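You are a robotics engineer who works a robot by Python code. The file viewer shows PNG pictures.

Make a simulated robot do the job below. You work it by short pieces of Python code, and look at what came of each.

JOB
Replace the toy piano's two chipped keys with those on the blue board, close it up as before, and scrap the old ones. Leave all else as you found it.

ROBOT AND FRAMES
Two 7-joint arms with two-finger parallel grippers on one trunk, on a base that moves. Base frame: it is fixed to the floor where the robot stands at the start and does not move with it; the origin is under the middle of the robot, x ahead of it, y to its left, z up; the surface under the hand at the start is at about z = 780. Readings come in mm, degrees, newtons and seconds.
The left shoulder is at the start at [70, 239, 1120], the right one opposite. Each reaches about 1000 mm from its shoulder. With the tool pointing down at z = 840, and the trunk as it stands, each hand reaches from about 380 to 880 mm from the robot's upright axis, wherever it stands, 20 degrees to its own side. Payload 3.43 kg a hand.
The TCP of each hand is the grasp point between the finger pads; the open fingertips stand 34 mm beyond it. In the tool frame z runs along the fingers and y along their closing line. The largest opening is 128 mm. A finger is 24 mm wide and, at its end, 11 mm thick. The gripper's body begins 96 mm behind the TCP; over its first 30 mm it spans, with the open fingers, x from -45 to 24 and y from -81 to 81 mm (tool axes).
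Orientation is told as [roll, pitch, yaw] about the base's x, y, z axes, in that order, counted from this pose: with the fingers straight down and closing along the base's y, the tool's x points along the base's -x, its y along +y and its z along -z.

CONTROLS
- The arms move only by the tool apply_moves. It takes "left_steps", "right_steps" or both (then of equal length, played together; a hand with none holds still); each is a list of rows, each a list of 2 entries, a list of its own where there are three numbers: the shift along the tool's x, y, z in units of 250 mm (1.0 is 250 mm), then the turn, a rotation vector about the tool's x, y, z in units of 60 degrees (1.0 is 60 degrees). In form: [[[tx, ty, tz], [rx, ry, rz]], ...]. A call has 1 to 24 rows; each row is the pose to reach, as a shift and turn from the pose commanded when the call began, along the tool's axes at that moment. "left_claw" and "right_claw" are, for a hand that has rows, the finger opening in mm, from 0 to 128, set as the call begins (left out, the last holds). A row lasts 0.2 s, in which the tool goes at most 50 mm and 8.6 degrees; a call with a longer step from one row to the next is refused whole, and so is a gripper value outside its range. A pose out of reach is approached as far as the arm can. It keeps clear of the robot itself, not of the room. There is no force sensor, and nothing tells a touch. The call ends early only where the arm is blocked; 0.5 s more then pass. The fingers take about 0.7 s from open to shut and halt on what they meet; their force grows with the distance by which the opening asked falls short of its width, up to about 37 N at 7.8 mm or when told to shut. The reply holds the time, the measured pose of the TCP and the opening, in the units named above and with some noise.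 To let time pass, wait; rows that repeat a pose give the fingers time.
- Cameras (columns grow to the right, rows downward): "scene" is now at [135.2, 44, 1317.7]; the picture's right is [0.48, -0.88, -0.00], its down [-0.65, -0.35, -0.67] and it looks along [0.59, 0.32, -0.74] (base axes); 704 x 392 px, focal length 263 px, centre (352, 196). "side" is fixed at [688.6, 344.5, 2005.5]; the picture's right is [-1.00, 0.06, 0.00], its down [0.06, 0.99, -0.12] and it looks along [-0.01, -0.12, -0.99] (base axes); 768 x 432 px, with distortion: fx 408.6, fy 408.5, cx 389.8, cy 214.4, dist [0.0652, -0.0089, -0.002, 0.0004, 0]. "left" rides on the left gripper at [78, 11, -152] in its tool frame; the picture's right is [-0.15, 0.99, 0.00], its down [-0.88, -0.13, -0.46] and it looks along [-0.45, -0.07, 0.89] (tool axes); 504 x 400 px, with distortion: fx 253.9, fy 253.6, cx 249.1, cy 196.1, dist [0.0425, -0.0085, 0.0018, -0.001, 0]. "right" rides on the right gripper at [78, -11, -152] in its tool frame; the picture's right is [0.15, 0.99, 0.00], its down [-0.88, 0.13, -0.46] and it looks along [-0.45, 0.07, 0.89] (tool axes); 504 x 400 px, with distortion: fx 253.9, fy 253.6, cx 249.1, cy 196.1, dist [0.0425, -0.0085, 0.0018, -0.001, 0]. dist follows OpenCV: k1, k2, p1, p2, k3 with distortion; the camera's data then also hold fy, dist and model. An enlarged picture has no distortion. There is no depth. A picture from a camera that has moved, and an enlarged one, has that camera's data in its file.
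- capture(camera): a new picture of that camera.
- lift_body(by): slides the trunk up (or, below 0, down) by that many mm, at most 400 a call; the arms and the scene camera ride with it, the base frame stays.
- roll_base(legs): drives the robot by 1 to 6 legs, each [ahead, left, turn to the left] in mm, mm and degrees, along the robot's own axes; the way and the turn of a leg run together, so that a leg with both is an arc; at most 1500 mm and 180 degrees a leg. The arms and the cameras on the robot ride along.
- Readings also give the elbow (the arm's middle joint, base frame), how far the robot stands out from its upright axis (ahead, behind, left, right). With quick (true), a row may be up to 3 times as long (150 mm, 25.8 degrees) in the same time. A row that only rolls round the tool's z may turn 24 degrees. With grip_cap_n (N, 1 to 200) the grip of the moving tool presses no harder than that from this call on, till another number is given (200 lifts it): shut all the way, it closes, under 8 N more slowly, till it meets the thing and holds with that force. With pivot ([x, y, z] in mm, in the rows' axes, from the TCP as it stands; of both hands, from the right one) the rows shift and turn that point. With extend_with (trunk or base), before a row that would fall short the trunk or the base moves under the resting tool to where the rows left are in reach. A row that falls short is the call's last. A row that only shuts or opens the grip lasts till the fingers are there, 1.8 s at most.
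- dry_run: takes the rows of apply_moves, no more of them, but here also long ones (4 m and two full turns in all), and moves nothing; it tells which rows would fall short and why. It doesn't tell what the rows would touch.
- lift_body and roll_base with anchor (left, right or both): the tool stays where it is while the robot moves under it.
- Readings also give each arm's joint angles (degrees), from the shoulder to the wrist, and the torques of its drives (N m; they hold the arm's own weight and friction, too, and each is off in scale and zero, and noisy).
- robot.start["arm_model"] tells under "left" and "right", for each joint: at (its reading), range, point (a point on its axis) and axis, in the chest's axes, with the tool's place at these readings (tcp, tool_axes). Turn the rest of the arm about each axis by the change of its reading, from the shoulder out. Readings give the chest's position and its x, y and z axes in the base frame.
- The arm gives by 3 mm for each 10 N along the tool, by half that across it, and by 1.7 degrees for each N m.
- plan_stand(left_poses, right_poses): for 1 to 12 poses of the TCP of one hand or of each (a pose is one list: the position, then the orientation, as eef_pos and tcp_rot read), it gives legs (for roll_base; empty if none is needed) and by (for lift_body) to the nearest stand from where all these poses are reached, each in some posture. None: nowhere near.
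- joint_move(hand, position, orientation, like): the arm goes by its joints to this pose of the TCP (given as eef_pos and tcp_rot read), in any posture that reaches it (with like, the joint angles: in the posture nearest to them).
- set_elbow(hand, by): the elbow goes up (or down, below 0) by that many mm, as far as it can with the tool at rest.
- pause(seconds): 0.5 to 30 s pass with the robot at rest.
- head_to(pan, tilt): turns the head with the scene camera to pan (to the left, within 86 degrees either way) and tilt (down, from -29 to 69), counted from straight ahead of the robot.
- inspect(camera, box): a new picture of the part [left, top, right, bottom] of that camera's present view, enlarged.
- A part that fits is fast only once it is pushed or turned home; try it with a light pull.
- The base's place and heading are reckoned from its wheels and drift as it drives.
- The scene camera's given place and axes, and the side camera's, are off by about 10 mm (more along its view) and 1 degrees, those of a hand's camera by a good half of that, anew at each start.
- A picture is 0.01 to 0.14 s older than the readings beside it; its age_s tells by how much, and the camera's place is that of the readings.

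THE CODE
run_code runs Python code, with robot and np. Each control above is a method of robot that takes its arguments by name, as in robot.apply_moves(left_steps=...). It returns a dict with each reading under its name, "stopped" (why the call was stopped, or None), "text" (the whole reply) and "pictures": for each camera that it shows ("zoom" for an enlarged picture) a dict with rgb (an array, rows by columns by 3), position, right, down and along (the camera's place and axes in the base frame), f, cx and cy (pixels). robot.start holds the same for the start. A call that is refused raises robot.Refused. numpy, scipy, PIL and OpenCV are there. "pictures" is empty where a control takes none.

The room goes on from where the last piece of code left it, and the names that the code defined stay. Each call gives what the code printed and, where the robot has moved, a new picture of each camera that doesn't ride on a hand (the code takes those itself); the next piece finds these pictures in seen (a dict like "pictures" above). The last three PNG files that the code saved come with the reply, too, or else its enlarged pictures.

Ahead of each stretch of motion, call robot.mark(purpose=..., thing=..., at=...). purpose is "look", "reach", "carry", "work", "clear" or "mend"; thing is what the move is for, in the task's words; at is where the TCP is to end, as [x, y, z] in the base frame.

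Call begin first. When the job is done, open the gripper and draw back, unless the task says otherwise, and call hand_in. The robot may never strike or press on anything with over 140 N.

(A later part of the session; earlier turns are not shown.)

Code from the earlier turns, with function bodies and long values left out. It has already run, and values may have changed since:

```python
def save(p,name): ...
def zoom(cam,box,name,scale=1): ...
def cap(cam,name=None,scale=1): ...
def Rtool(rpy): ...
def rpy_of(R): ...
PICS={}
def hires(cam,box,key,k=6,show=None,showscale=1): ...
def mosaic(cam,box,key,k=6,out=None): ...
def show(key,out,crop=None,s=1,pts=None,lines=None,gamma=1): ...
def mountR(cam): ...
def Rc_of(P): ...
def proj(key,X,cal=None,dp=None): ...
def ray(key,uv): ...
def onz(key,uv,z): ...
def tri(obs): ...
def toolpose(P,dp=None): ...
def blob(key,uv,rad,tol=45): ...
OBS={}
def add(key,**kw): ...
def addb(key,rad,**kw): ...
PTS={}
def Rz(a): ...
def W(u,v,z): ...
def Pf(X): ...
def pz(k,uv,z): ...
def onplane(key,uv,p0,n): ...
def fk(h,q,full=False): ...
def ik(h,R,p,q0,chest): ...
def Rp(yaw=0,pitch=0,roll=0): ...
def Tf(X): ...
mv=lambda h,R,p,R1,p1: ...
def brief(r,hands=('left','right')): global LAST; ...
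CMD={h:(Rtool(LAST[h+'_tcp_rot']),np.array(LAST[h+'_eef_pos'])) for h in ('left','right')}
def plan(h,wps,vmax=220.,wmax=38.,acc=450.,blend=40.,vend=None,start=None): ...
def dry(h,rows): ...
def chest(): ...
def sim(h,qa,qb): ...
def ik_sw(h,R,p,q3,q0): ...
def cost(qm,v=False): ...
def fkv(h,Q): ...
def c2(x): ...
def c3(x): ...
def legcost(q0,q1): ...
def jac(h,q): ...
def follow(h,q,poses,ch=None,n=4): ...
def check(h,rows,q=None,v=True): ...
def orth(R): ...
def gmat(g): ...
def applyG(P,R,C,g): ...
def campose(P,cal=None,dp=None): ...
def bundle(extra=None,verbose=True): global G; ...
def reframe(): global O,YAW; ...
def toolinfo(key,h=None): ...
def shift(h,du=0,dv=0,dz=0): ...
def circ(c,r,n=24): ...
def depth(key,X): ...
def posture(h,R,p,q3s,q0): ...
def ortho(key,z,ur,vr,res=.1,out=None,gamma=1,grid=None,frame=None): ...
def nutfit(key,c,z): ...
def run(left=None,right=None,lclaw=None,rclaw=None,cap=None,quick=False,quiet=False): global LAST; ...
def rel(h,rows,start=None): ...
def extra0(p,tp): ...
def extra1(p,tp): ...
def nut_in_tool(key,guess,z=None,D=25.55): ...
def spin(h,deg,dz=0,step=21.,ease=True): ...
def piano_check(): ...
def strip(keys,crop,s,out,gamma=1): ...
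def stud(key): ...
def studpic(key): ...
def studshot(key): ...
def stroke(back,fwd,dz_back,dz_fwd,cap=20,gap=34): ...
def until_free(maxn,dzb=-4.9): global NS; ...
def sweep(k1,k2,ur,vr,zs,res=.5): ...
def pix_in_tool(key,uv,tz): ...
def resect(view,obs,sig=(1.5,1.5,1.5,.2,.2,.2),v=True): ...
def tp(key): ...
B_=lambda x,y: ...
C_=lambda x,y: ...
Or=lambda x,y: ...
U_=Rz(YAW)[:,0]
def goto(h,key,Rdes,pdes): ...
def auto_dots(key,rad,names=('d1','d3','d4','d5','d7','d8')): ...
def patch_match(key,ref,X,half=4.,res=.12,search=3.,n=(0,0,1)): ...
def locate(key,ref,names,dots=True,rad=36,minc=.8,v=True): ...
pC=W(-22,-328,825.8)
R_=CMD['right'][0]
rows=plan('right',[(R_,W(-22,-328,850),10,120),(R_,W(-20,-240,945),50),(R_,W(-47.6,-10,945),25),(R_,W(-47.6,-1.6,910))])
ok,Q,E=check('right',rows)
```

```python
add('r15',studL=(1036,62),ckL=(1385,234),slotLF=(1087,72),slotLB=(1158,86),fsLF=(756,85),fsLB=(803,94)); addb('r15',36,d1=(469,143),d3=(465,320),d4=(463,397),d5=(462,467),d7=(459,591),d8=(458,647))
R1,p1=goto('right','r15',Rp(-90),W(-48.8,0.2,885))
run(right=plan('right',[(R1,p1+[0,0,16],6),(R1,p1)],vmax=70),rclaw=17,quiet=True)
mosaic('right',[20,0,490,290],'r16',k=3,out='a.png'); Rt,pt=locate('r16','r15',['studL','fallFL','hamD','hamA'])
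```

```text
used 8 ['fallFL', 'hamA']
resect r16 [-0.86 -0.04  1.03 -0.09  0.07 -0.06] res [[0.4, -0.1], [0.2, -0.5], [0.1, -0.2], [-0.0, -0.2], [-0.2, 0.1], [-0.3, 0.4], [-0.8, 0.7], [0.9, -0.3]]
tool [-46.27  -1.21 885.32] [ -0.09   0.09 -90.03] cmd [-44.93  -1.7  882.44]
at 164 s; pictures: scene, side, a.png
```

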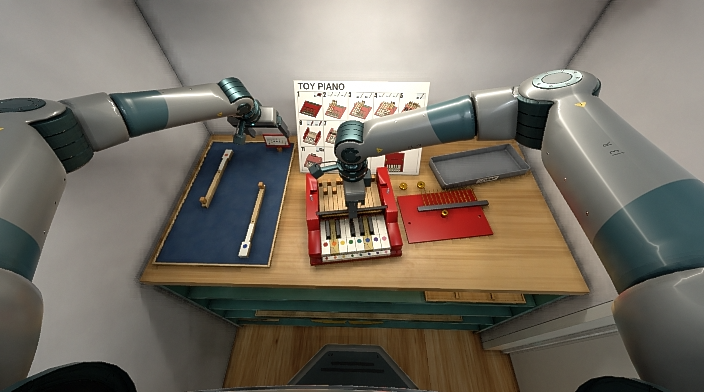

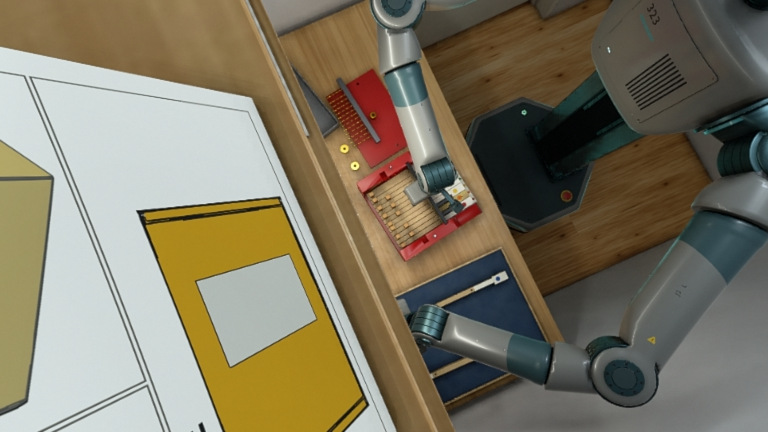

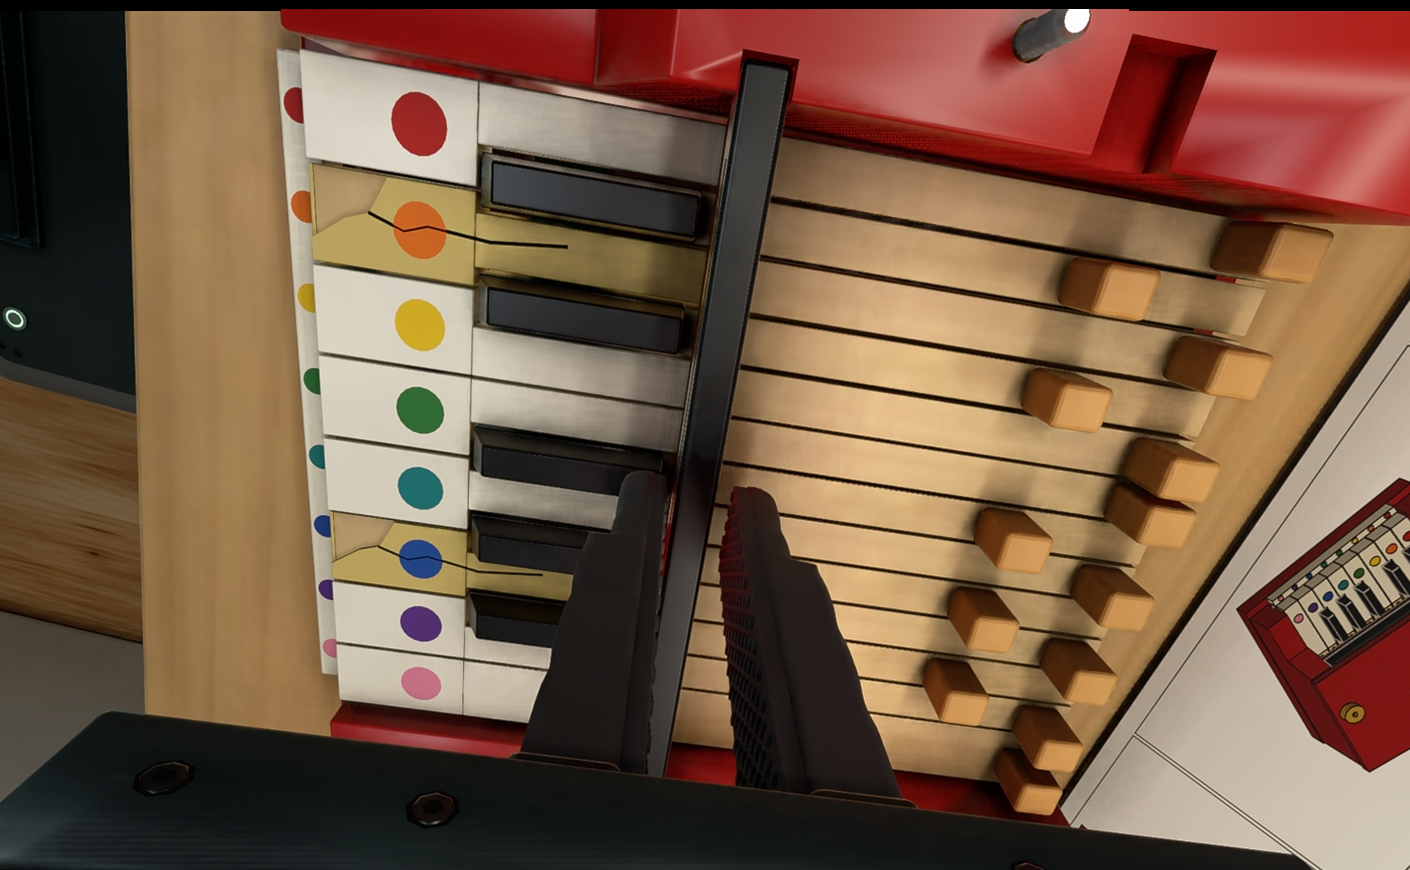

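```python
r=run(right=[(CMD['right'][0],shift('right',du=-2.0,dv=0.8))]*2,rclaw=0,cap=25)
mosaic('right',[20,0,490,290],'fall0',k=3); locate('fall0','r16',['ckL','hamD','hamA']); FALL_CMD=CMD['right']
robot.mark(purpose='work',thing='fallboard',at=shift('right',dz=42).round().tolist())
r=run(right=plan('right',[(CMD['right'][0],shift('right',dz=42))],vmax=35))
mosaic('right',[20,0,490,290],'fall1',k=3,out='a.png'); locate('fall1','r15',['studL','ckL','hamD','hamA'])
mosaic('scene',[295,160,410,275],'tmp'); show('tmp','b.png',s=1.5)
```

```text
t 164.7 stopped None base [66.0, -36.5, 20.5] chest [74.9, -34.6, 1313.4] out [836.0, 299.0, 555.0, 373.0]
  right uvz [-47.2  -0.2 883.1] rpy [  0.    0.2 -90. ] gap 9.0 q [  82.   13. -109.   97. -101.   70.  -10.] elbow(bench) [-101. -323. 1242.]
   read-cmd [-0.2  0.7  0.7] [-0.04  0.01  0.21] tq [27.15, 0.14, 8.95, 1.18, 0.17, 0.12, 0.03]
used 8 ['hamD', 'hamA']
resect fall0 [ 0.9  -0.64 -0.22 -0.04  0.02 -0.04] res [[0.1, -0.0], [0.1, -0.3], [0.2, 0.1], [-0.0, -0.1], [0.1, 0.2], [-0.1, 0.3], [-0.2, -0.3], [0.0, 0.2]]
tool [-48.14   0.37 885.18] [  0.09  -0.04 -90.07] cmd [-46.93  -0.9  882.44]
t 166.4 stopped None base [66.0, -36.5, 20.5] chest [74.8, -34.6, 1313.4] out [836.0, 299.0, 555.0, 376.0]
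  right uvz [-47.6   1.2 926. ] rpy [ -0.1   0.2 -90. ] gap 9.0 q [  85.   14. -107.   99.  -98.   73.  -10.] elbow(bench) [ -95. -326. 1266.]
   read-cmd [-0.7  2.1  1.6] [-0.04  0.11  0.21] tq [28.16, 0.55, 9.58, 1.49, 0.11, 0.02, 0.14]
used 8 ['studL', 'hamD']
resect fall1 [ 0.41  0.18  0.16 -0.14  0.07  0.06] res [[0.2, -0.2], [0.2, -0.4], [0.2, -0.1], [0.1, 0.1], [0.1, 0.2], [-0.1, 0.5], [-0.4, -0.2], [0.0, 0.4]]
tool [-46.47   0.81 927.24] [  0.05  -0.07 -90.06] cmd [-46.93  -0.9  924.44]
at 166 s; pictures: scene, side, a.png, b.png
```

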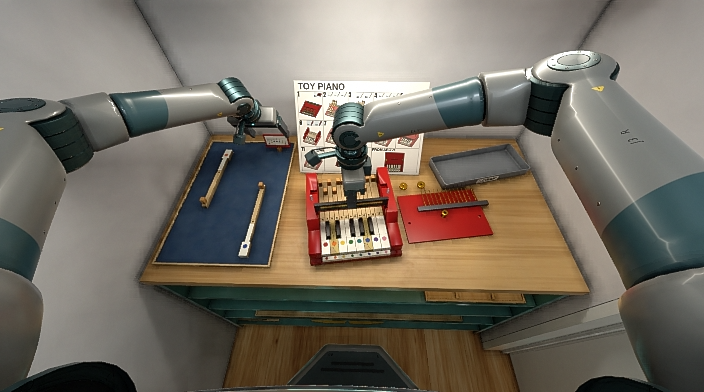

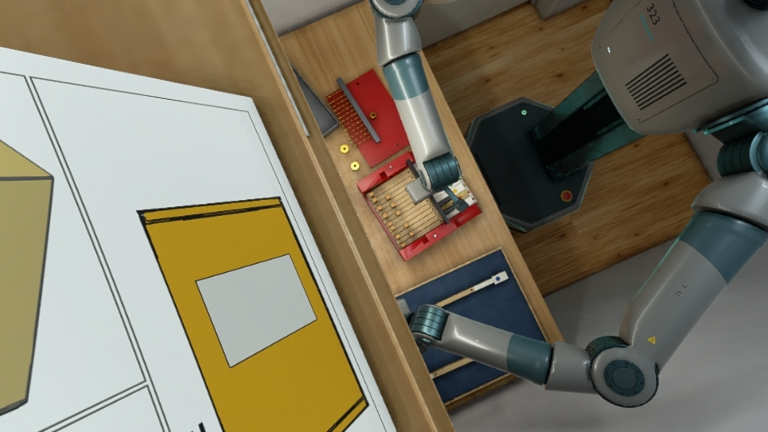

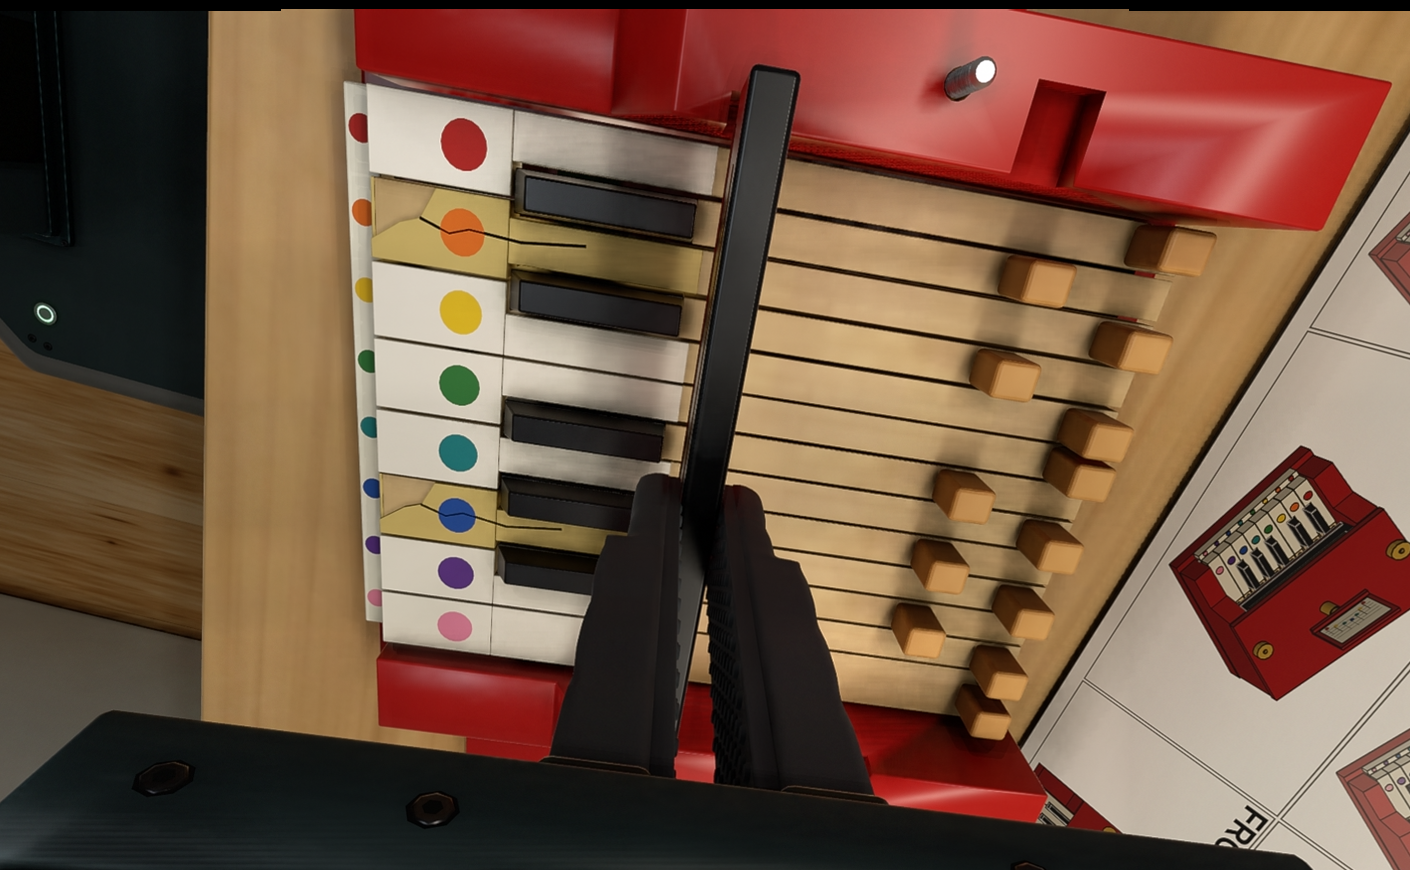

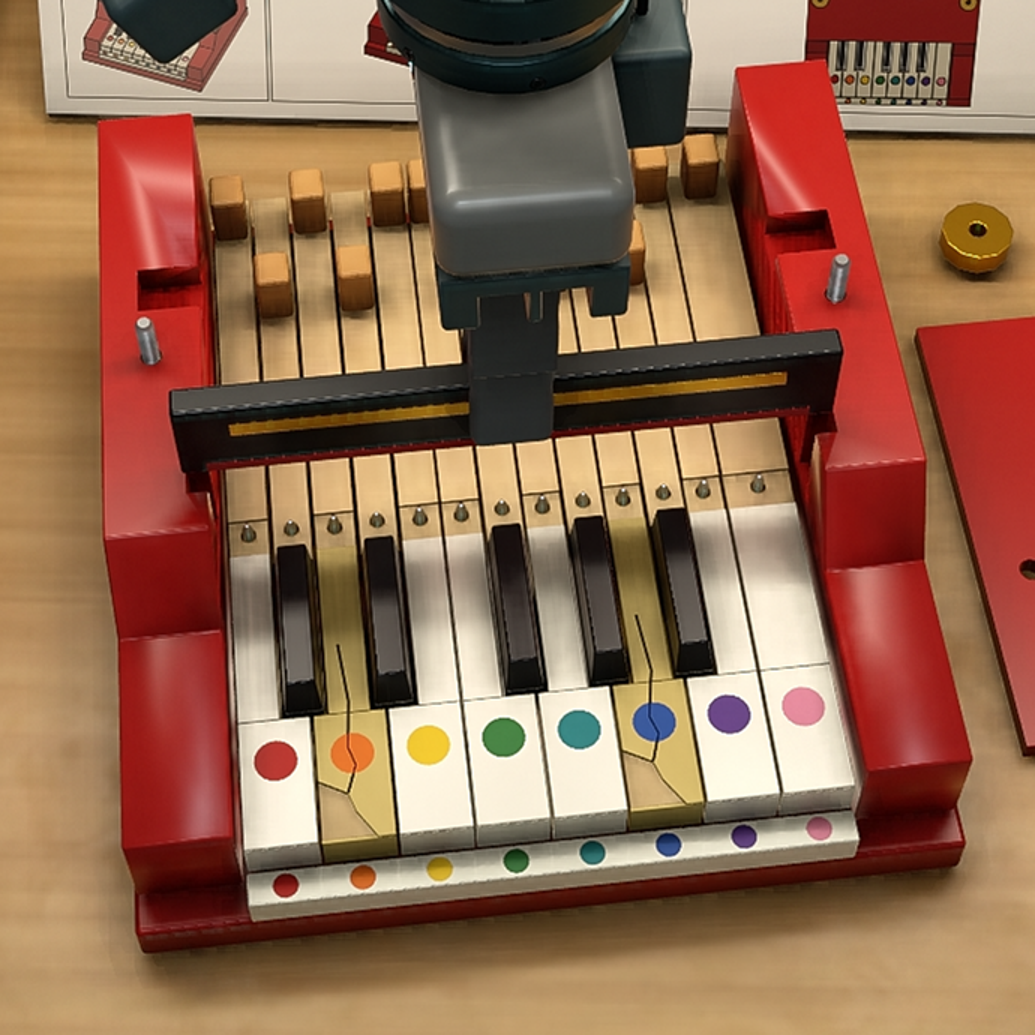

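```python
P=PICS['tmp']; PICS['s5']=dict(P,key='s5'); S=lambda x,y:((x+.5)/1.5-.5,(y+.5)/1.5-.5)
resect('s5',auto_dots('s5',20)+[('s5',PTS['studL'],S(144,325)),('s5',PTS['studR'],S(841,260)),('s5',PTS['ckL'],S(191,115)),('s5',PTS['ckR'],S(735,68))])
strip(['s5'],(100,250,190,340),8,'a.png',gamma=.6); strip(['s5'],(490,210,580,300),8,'b.png',gamma=.6)
for q in [(172,415),(183,473),(842,350),(831,410),(400,455),(400,448)]: print(Pf(onplane('s5',S(*q),W(-51.1,0,0),U_)).round(1))
```

```text
resect s5 [ 0.04 -0.15 -0.27 -0.01  0.02  0.05] res [[0.1, 0.4], [0.1, 0.2], [0.1, 0.1], [0.0, 0.1], [-0.1, -0.3], [-0.0, -0.2], [-0.4, -1.0], [-0.2, -0.1], [0.1, 0.1], [0.3, 0.4]]
[-51.1 101.9 911.6]
[-51.1 102.4 879.2]
[ -51.1 -100.2  912.5]
[ -51.1 -100.4  879.6]
[-51.1  35.3 877.6]
[-51.1  35.2 881.6]
at 166 s; pictures: a.png, b.png
```

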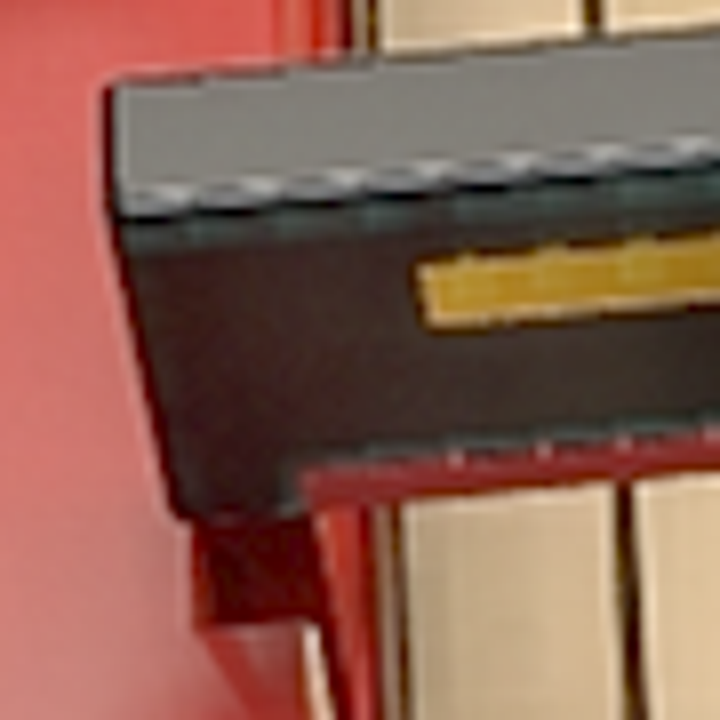

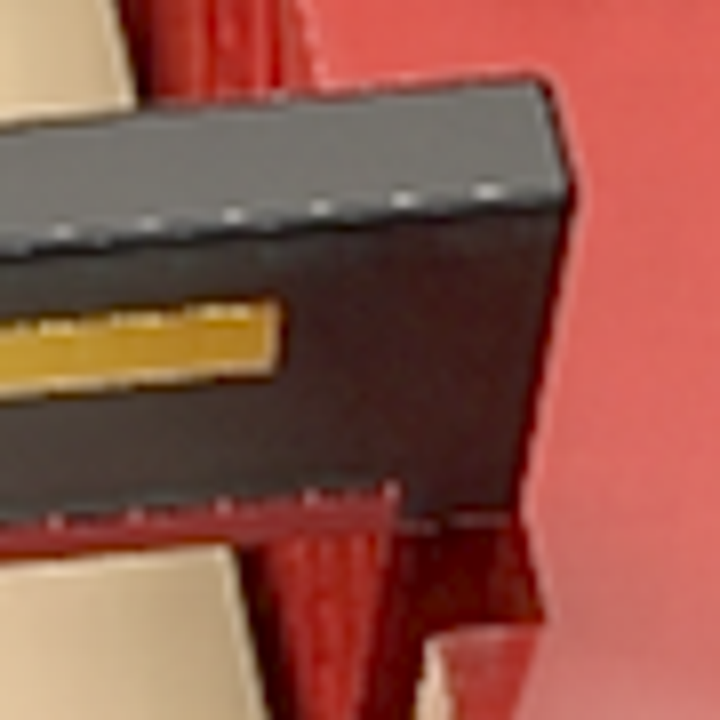

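```python
R_=CMD['right'][0]; pF=W(-95,-258,835.0); FALLPARK=(R_,pF)
rows=plan('right',[(R_,W(-62,-60,932),30),(R_,W(-93,-262,930),20),(R_,pF+[0,0,14],8),(R_,pF,None,25)],vmax=180)
ok,Q,E=check('right',rows); print([Pf(p).round().tolist() for R,p in rows]); assert E[:,1].min()>-558
robot.mark(purpose='carry',thing='fallboard',at=pF.round().tolist())
r=run(right=rows)
mosaic('right',[20,0,490,290],'fall2',k=3,out='a.png'); toolinfo('fall2')
mosaic('scene',[295,160,410,275],'s6',out='b.png')
mosaic('side',[350,130,490,270],'sd8'); PICS['sd8']['view']='sd'
ortho('sd8',828,(-175,105),(-100,100),.2,'c.png',grid=10)
```

```text
right 15 rows; end q [  79.   43. -115.  106. -108.   61.  -29.] margins [ 82.  37.  32.  31.  56.  43. 143.] elbow b -548.0 -334.0 zmin 1240.0 end elbow [-192. -531. 1240.]
[[-49.0, -9.0, 925.0], [-55.0, -32.0, 928.0], [-62.0, -66.0, 931.0], [-68.0, -99.0, 932.0], [-73.0, -133.0, 931.0], [-78.0, -167.0, 931.0], [-84.0, -201.0, 931.0], [-89.0, -235.0, 930.0], [-93.0, -260.0, 918.0], [-94.0, -260.0, 885.0], [-95.0, -258.0, 858.0], [-95.0, -258.0, 848.0], [-95.0, -258.0, 843.0], [-95.0, -258.0, 838.0], [-95.0, -258.0, 835.0]]
t 169.8 stopped None base [66.0, -36.5, 20.5] chest [72.3, -35.7, 1314.7] out [835.0, 299.0, 553.0, 598.0]
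  right uvz [ -97.9 -259.3  837.3] rpy [  0.    0.2 -90. ] gap 9.0 q [  80.   44. -115.  107. -108.   62.  -28.] elbow(bench) [-195. -532. 1245.]
   read-cmd [-2.9 -1.3  2.3] [-0.04  0.01  0.21] tq [21.26, 0.7, 7.51, 1.34, 0.02, -0.47, 0.05]
tool by cam [ -97.7 -259.4  839.9] [ -0.11  -0.03 -90.07] read [ -97.9 -259.3  837.3] cmd [ -95. -258.  835.]
at 170 s; pictures: scene, side, a.png, b.png, c.png
```

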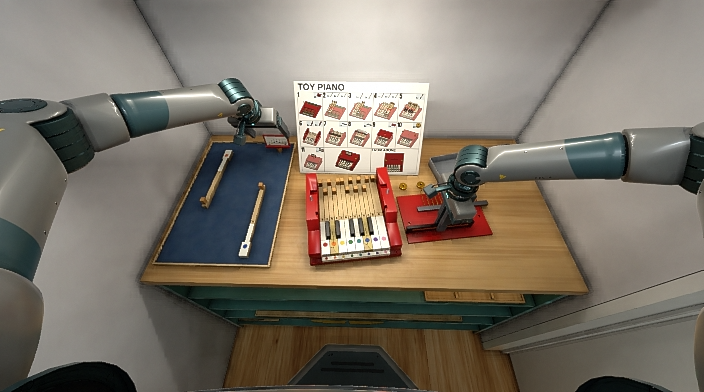

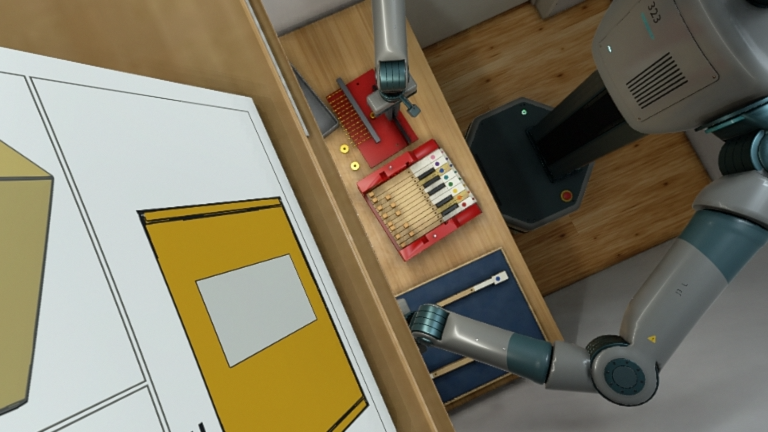

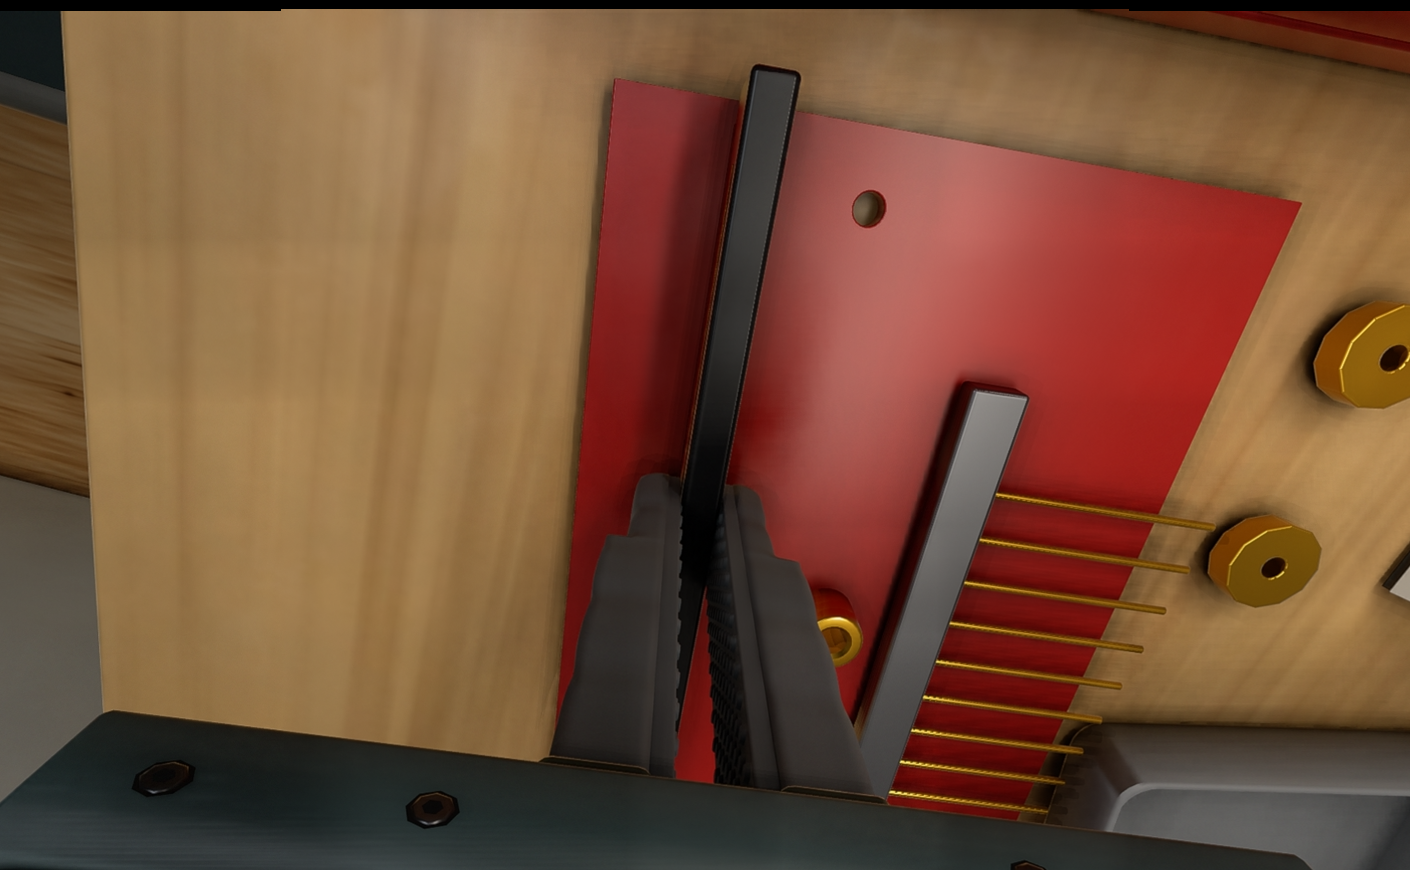

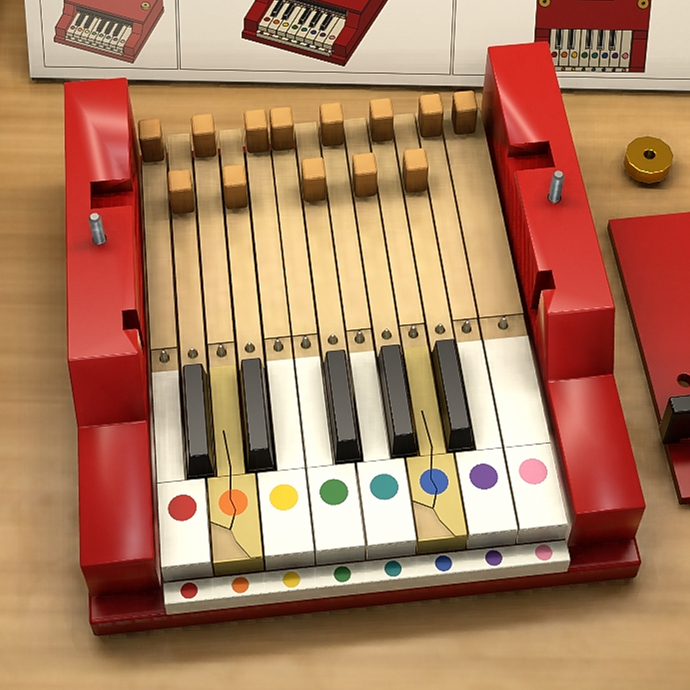

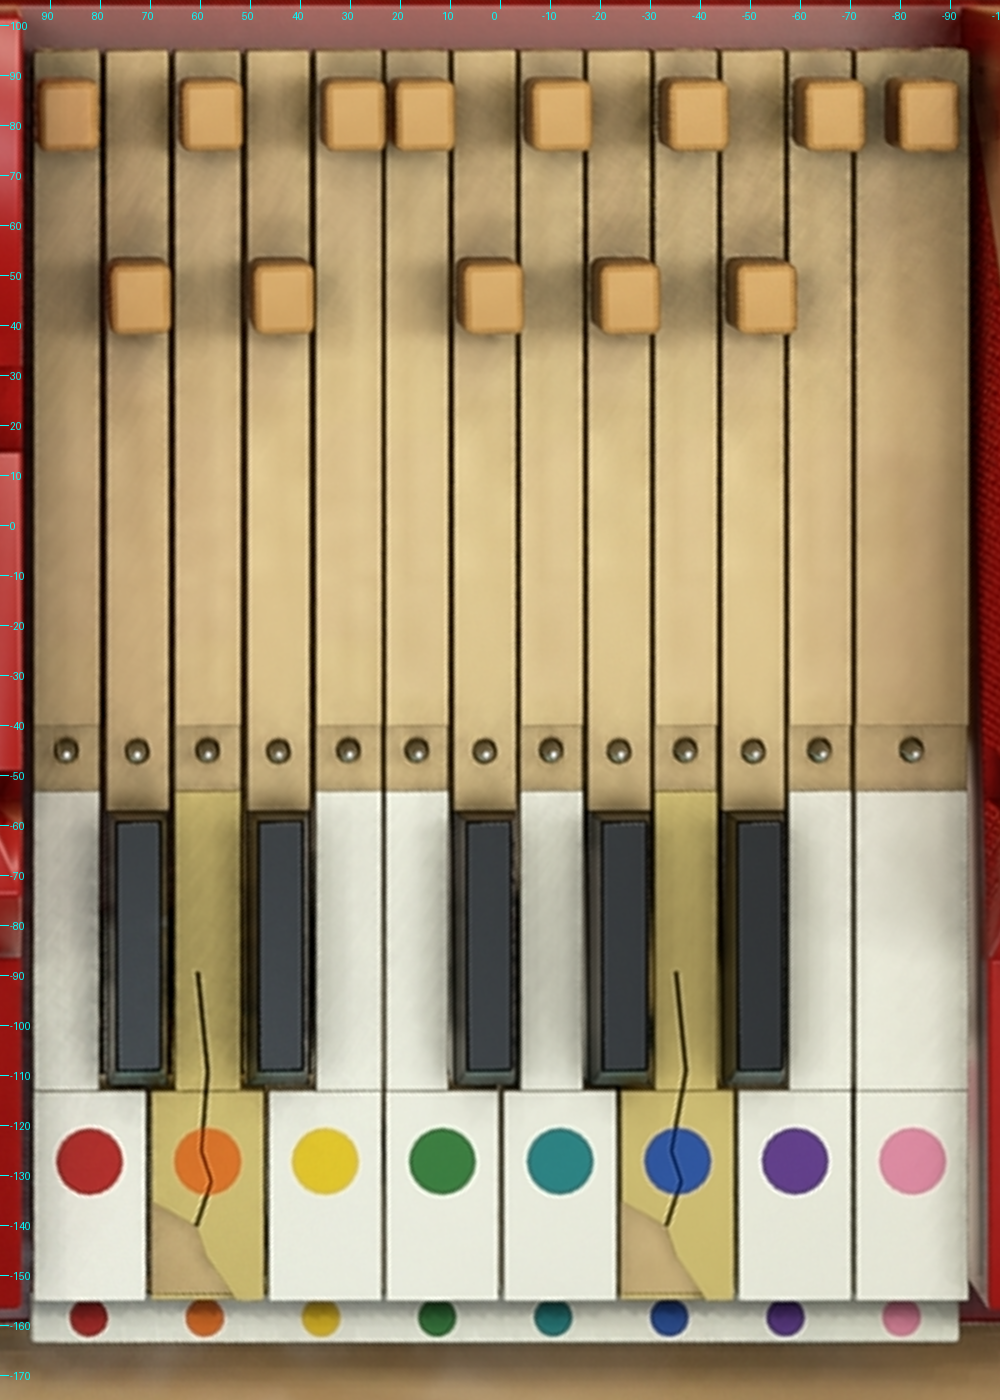

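```python
def pix_on_tool_x(key,uv,tx):
    C,d=ray(key,uv); Rt,pt=toolpose(PICS[key]); c=(C-pt)@Rt; e=d@Rt; return c+e*(tx-c[0])/e[0]
print('finger outline (gap 44.2)',[pix_on_tool_x('r3',q,10).round(1) for q in [(325,466),(308,510),(291,538),(257,538),(225,600)]])
robot.mark(purpose='clear',thing='fallboard',at=W(-95,-258,890).round().tolist())
run(right=[CMD['right']],rclaw=21,quiet=True)
robot.mark(purpose='reach',thing='chipped orange key',at=W(83,58,865).round().tolist())
R_=CMD['right'][0]
rows=plan('right',[(R_,W(-95,-258,868),8,110),(R_,W(-70,-205,950),45),(R_,W(84,56.3,950),25),(R_,W(84,56.3,890))])
ok,Q,E=check('right',rows); assert E[:,1].min()>-558
print([Pf(p).round().tolist() for R,p in rows])
r=run(right=rows)
addb('s6',20,d1=(182,507),d3=(284,497),d4=(334,492),d5=(384,486),d7=(484,476),d8=(533,471))
mosaic('right',[0,0,420,290],'r17',k=3,out='a.png'); toolinfo('r17')
mosaic('scene',[390,165,510,250],'tmp'); show('tmp','b.png')
```

```text
finger outline (gap 44.2) [array([ 10. , -33.3,  33. ]), array([ 10. , -33. ,   8.5]), array([ 10. , -33.8,  -4.9]), array([ 10. , -39. ,  -6.9]), array([ 10. , -39. , -30.1])]
right 14 rows; end q [  80.   -3. -106.   58.  -90.   72.  -35.] margins [ 81.  20.  32.  34.  57.  40. 137.] elbow b -537.0 -203.0 zmin 1231.0 end elbow [-100. -203. 1231.]
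[[-95.0, -258.0, 844.0], [-95.0, -257.0, 865.0], [-88.0, -243.0, 890.0], [-77.0, -220.0, 925.0], [-59.0, -187.0, 947.0], [-37.0, -150.0, 950.0], [-15.0, -112.0, 950.0], [7.0, -74.0, 950.0], [29.0, -36.0, 950.0], [52.0, 1.0, 950.0], [74.0, 39.0, 950.0], [84.0, 56.0, 926.0], [84.0, 56.0, 899.0], [84.0, 56.0, 890.0]]
t 174.8 stopped None base [66.0, -36.5, 20.5] chest [72.8, -33.1, 1318.1] out [836.0, 299.0, 555.0, 300.0]
  right uvz [ 84.2  58.3 890.9] rpy [ -0.1   0.1 -90. ] gap 20.9 q [  80.   -3. -106.   60.  -91.   72.  -34.] elbow(bench) [-101. -205. 1237.]
   read-cmd [0.2 2.  0.9] [-0.14  0.11  0.21] tq [31.2, -0.88, 7.67, 0.18, 0.08, 0.01, 0.1]
tool by cam [ 82.   60.4 892.7] [ -0.05   0.02 -90.1 ] read [ 84.2  58.3 890.9] cmd [ 84.   56.3 890. ]
at 175 s; pictures: scene, side, a.png, b.png
```

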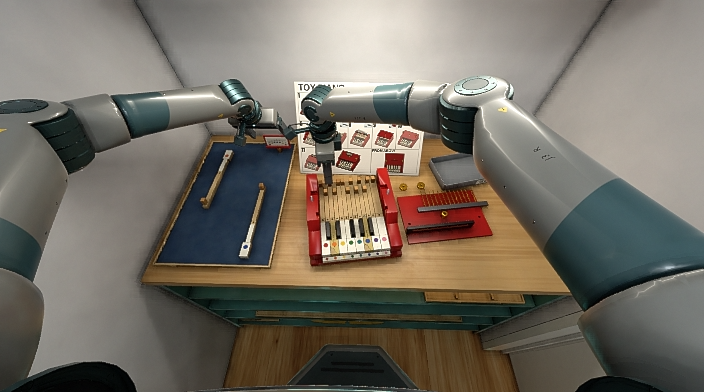

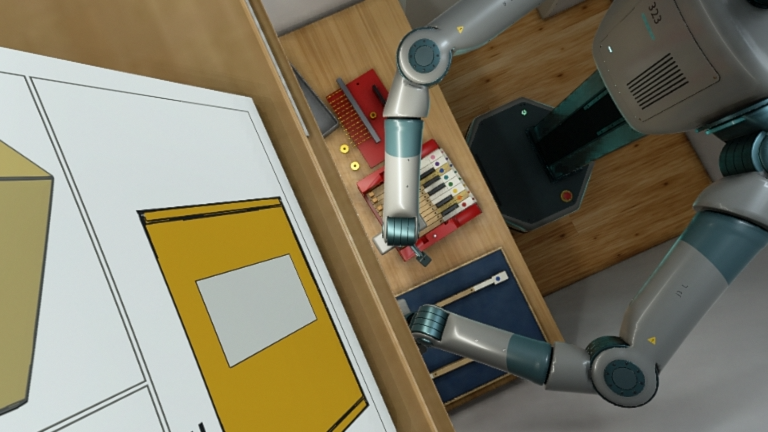

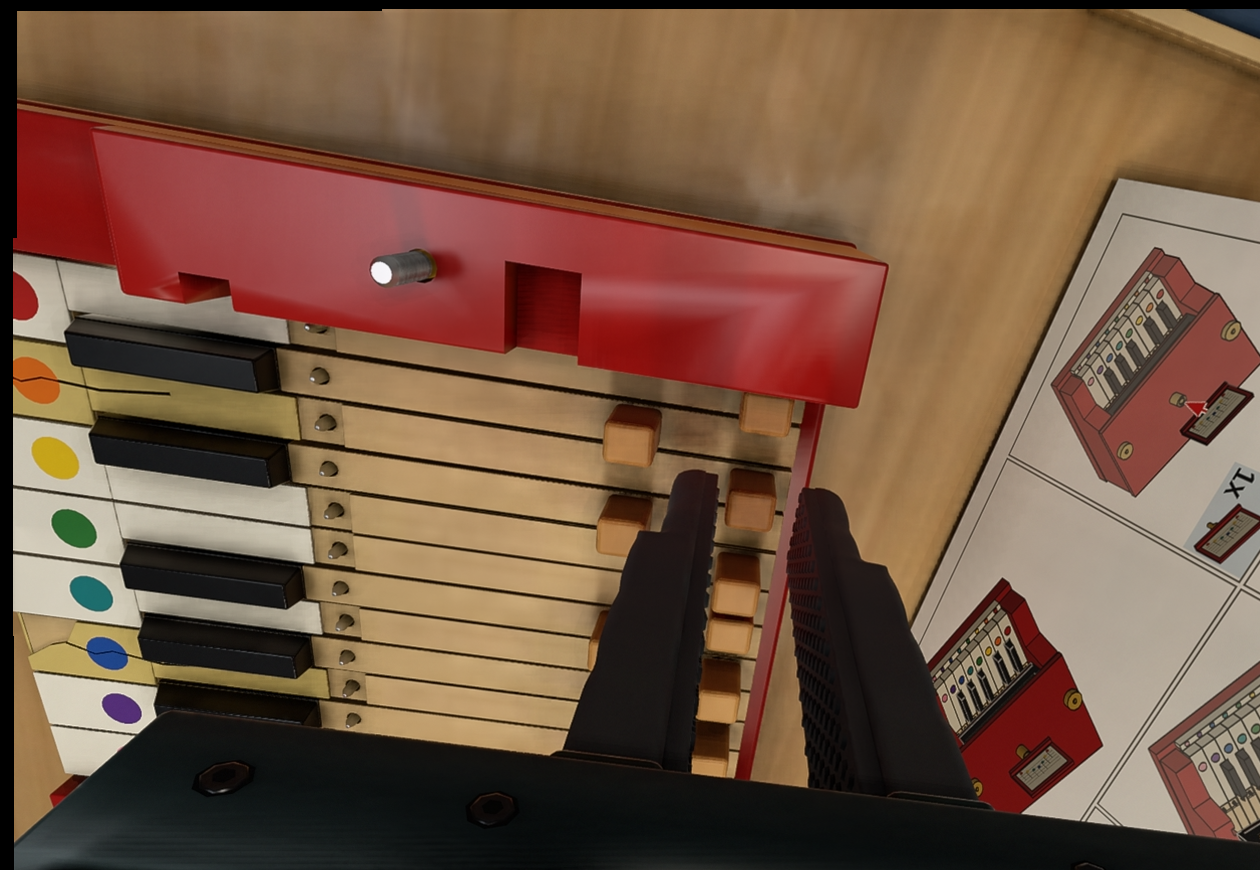

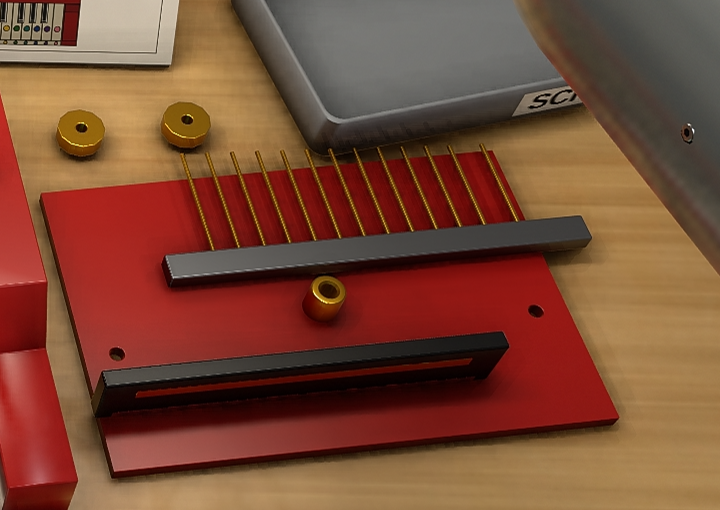

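```python
addb('r17',32,d3=(55,458),d4=(74,528),d5=(91,594),d7=(122,708))
add('r17',studL=(381,272),ckL=(857,407),ckLo=(887,263),slotLF=(505,261),slotLB=(582,273),fsLF=(179,272),fsLB=(229,280))
add('s6',studL=(95,218),studR=(558,175),ckL=(127,78),ckR=(489,45),ckLo=(65,83))
mosaic('right',[85,115,135,245],'r17p',k=6); PICS['r17p']['view']='r17'
mosaic('right',[225,140,275,190],'r17h',k=6); PICS['r17h']['view']='r17'
s=bundle(extra1); reframe(); tp('r17')
show('r17p','a.png',s=1.6); ortho('r17h',850,(70,96),(45,71),.03,'b.png',grid=2)
ortho('sd8',827,(-55,-35),(-50,70),.09,'c.png',grid=5)
```

```text
cost 66.8 rms 0.91 G [ 0.65 -0.84 -0.44]
  big trFL sc1 [4.3 0.9]
  big rB sc1 [0.3 3.7]
  big lD l2 [0.4 4.3]
scene [ 1.7  -1.04  0.98  0.78 -0.89 -0.96]
side [ 3.58 -1.87 10.99 -0.68  0.09  0.04]
left [ 5.74  3.66 -4.64 -0.01  0.04  0.21]
right [-2.73  4.45 -5.97  0.12  0.22 -0.47]
O [613.7 184.4   0. ] YAW 28.16
tool [ 83.27  59.2  893.18] [  0.    -0.1  -90.13] cmd [ 84.21  56.1  890.  ]
at 175 s; pictures: a.png, b.png, c.png
```

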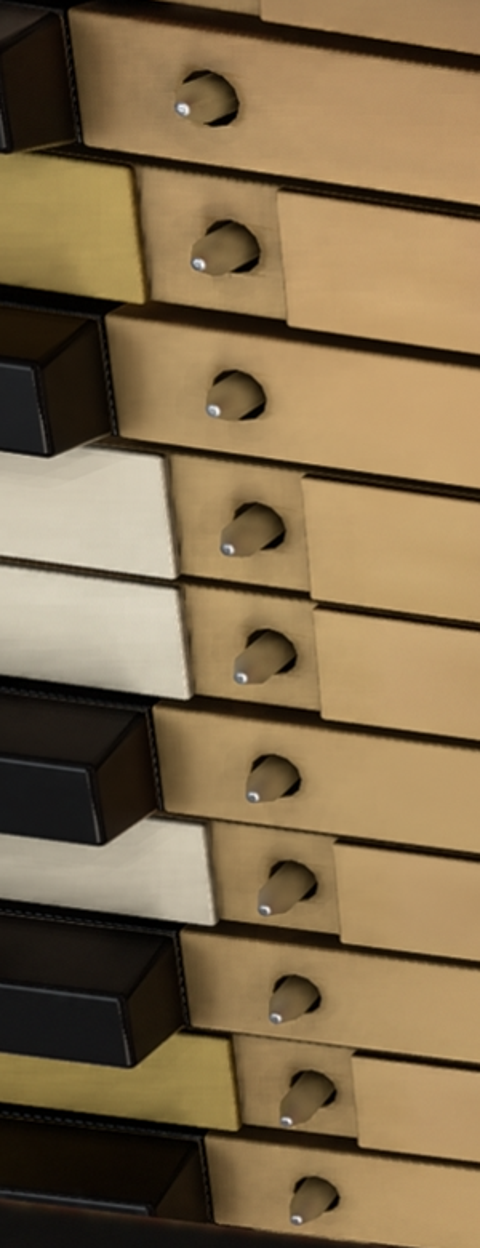

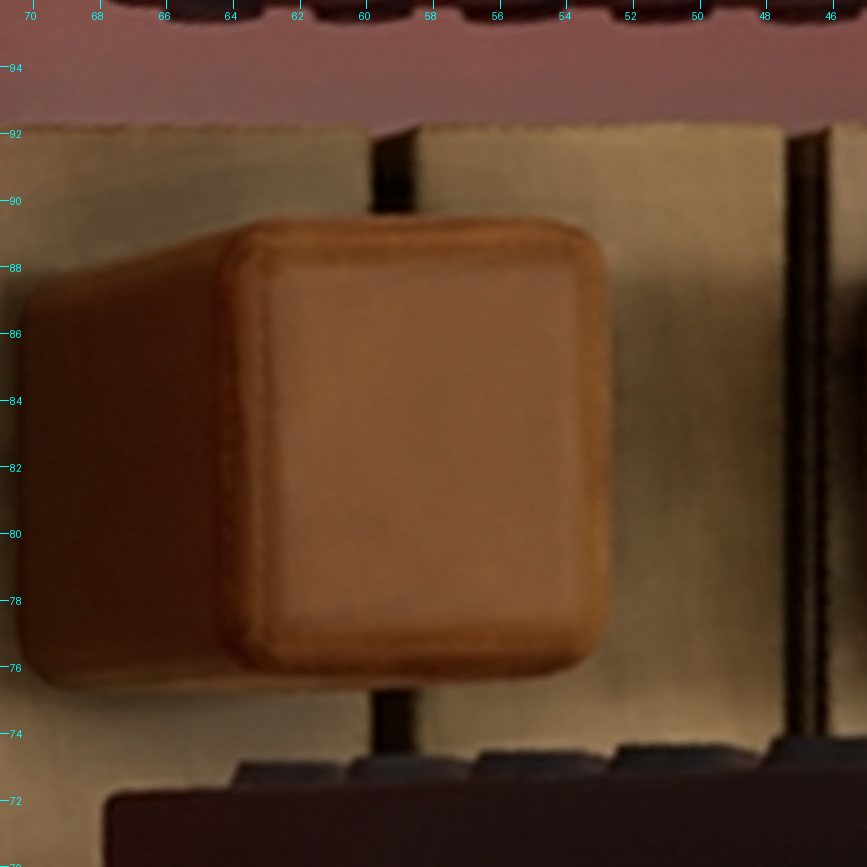

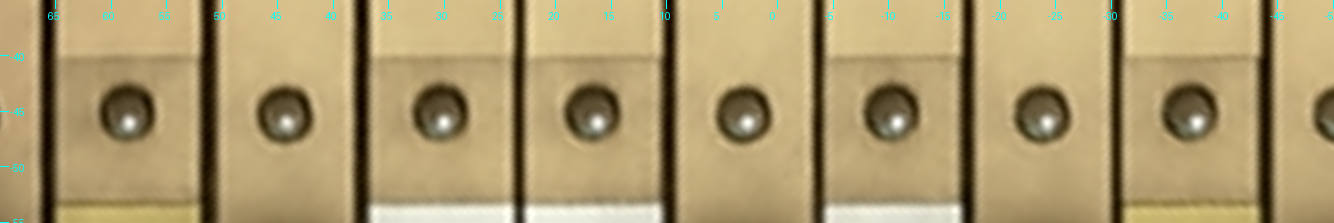

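```python
Sp=lambda x,y:((x+.5)/1.6-.5,(y+.5)/1.6-.5)
for n,q,o in [('pinD',(198,264),(129,121)),('pinA',(286,1120),(1191,121)),('pinE',(227,549),(442,121)),('pinG',(264,909),(893,121))]:
    add('r17p',**{n:Sp(*q)}); add('sd8',**{n:tuple(proj('sd8',W(-35-o[1]*.09,70-o[0]*.09,827)))})
    PTS[n]=tri(list(OBS[n].items())); print(n,Pf(PTS[n]).round(1))
for n in ('slotLF','slotLB','fsLF','fsLB','ckL','ckLo','studL'): print(n,Pf(PTS[n]).round(1),end='; ')
R1,p1=goto('right','r17',Rp(-90),W(82.5,58.3,864.5))
run(right=plan('right',[(R1,p1+[0,0,22],4),(R1,p1)],vmax=60),quiet=True)
mosaic('right',[0,0,420,290],'r18',k=3,out='a.png'); Rt,pt=locate('r18','r17',['studL','ckL','ckLo','slotLF','slotLB','fsLF'],rad=32)
```

```text
pinD [-44.8  58.6 834.1]
pinA [-44.7 -36.4 834.1]
pinE [-44.7  30.6 834.2]
pinG [-44.7  -9.7 834.1]
slotLF [ 18.7 115.9 869.5]; slotLB [ 35.6 115.9 869. ]; fsLF [-53.3 102.3 868.9]; fsLB [-42.6 102.3 868.9]; ckL [102.7  96.  868.9]; ckLo [102.4 128.4 869.4]; studL [ -0.1 112.1 889. ]; used 9 ['studL', 'ckL', 'ckLo', 'slotLF', 'slotLB', 'fsLF']
resect r18 [ 0.78  1.16  1.05  0.01 -0.03  0.03] res [[-4.5, -0.9], [2.5, 1.1], [-6.9, -5.0], [-0.4, 0.4], [0.7, -0.2], [0.1, -0.9], [0.0, 0.3], [-0.4, 0.2], [1.3, 0.9]]
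tool [ 82.17  57.11 864.51] [ -0.17  -0.03 -90.25] cmd [ 83.44  55.2  861.32]
at 176 s; pictures: scene, side, a.png
```

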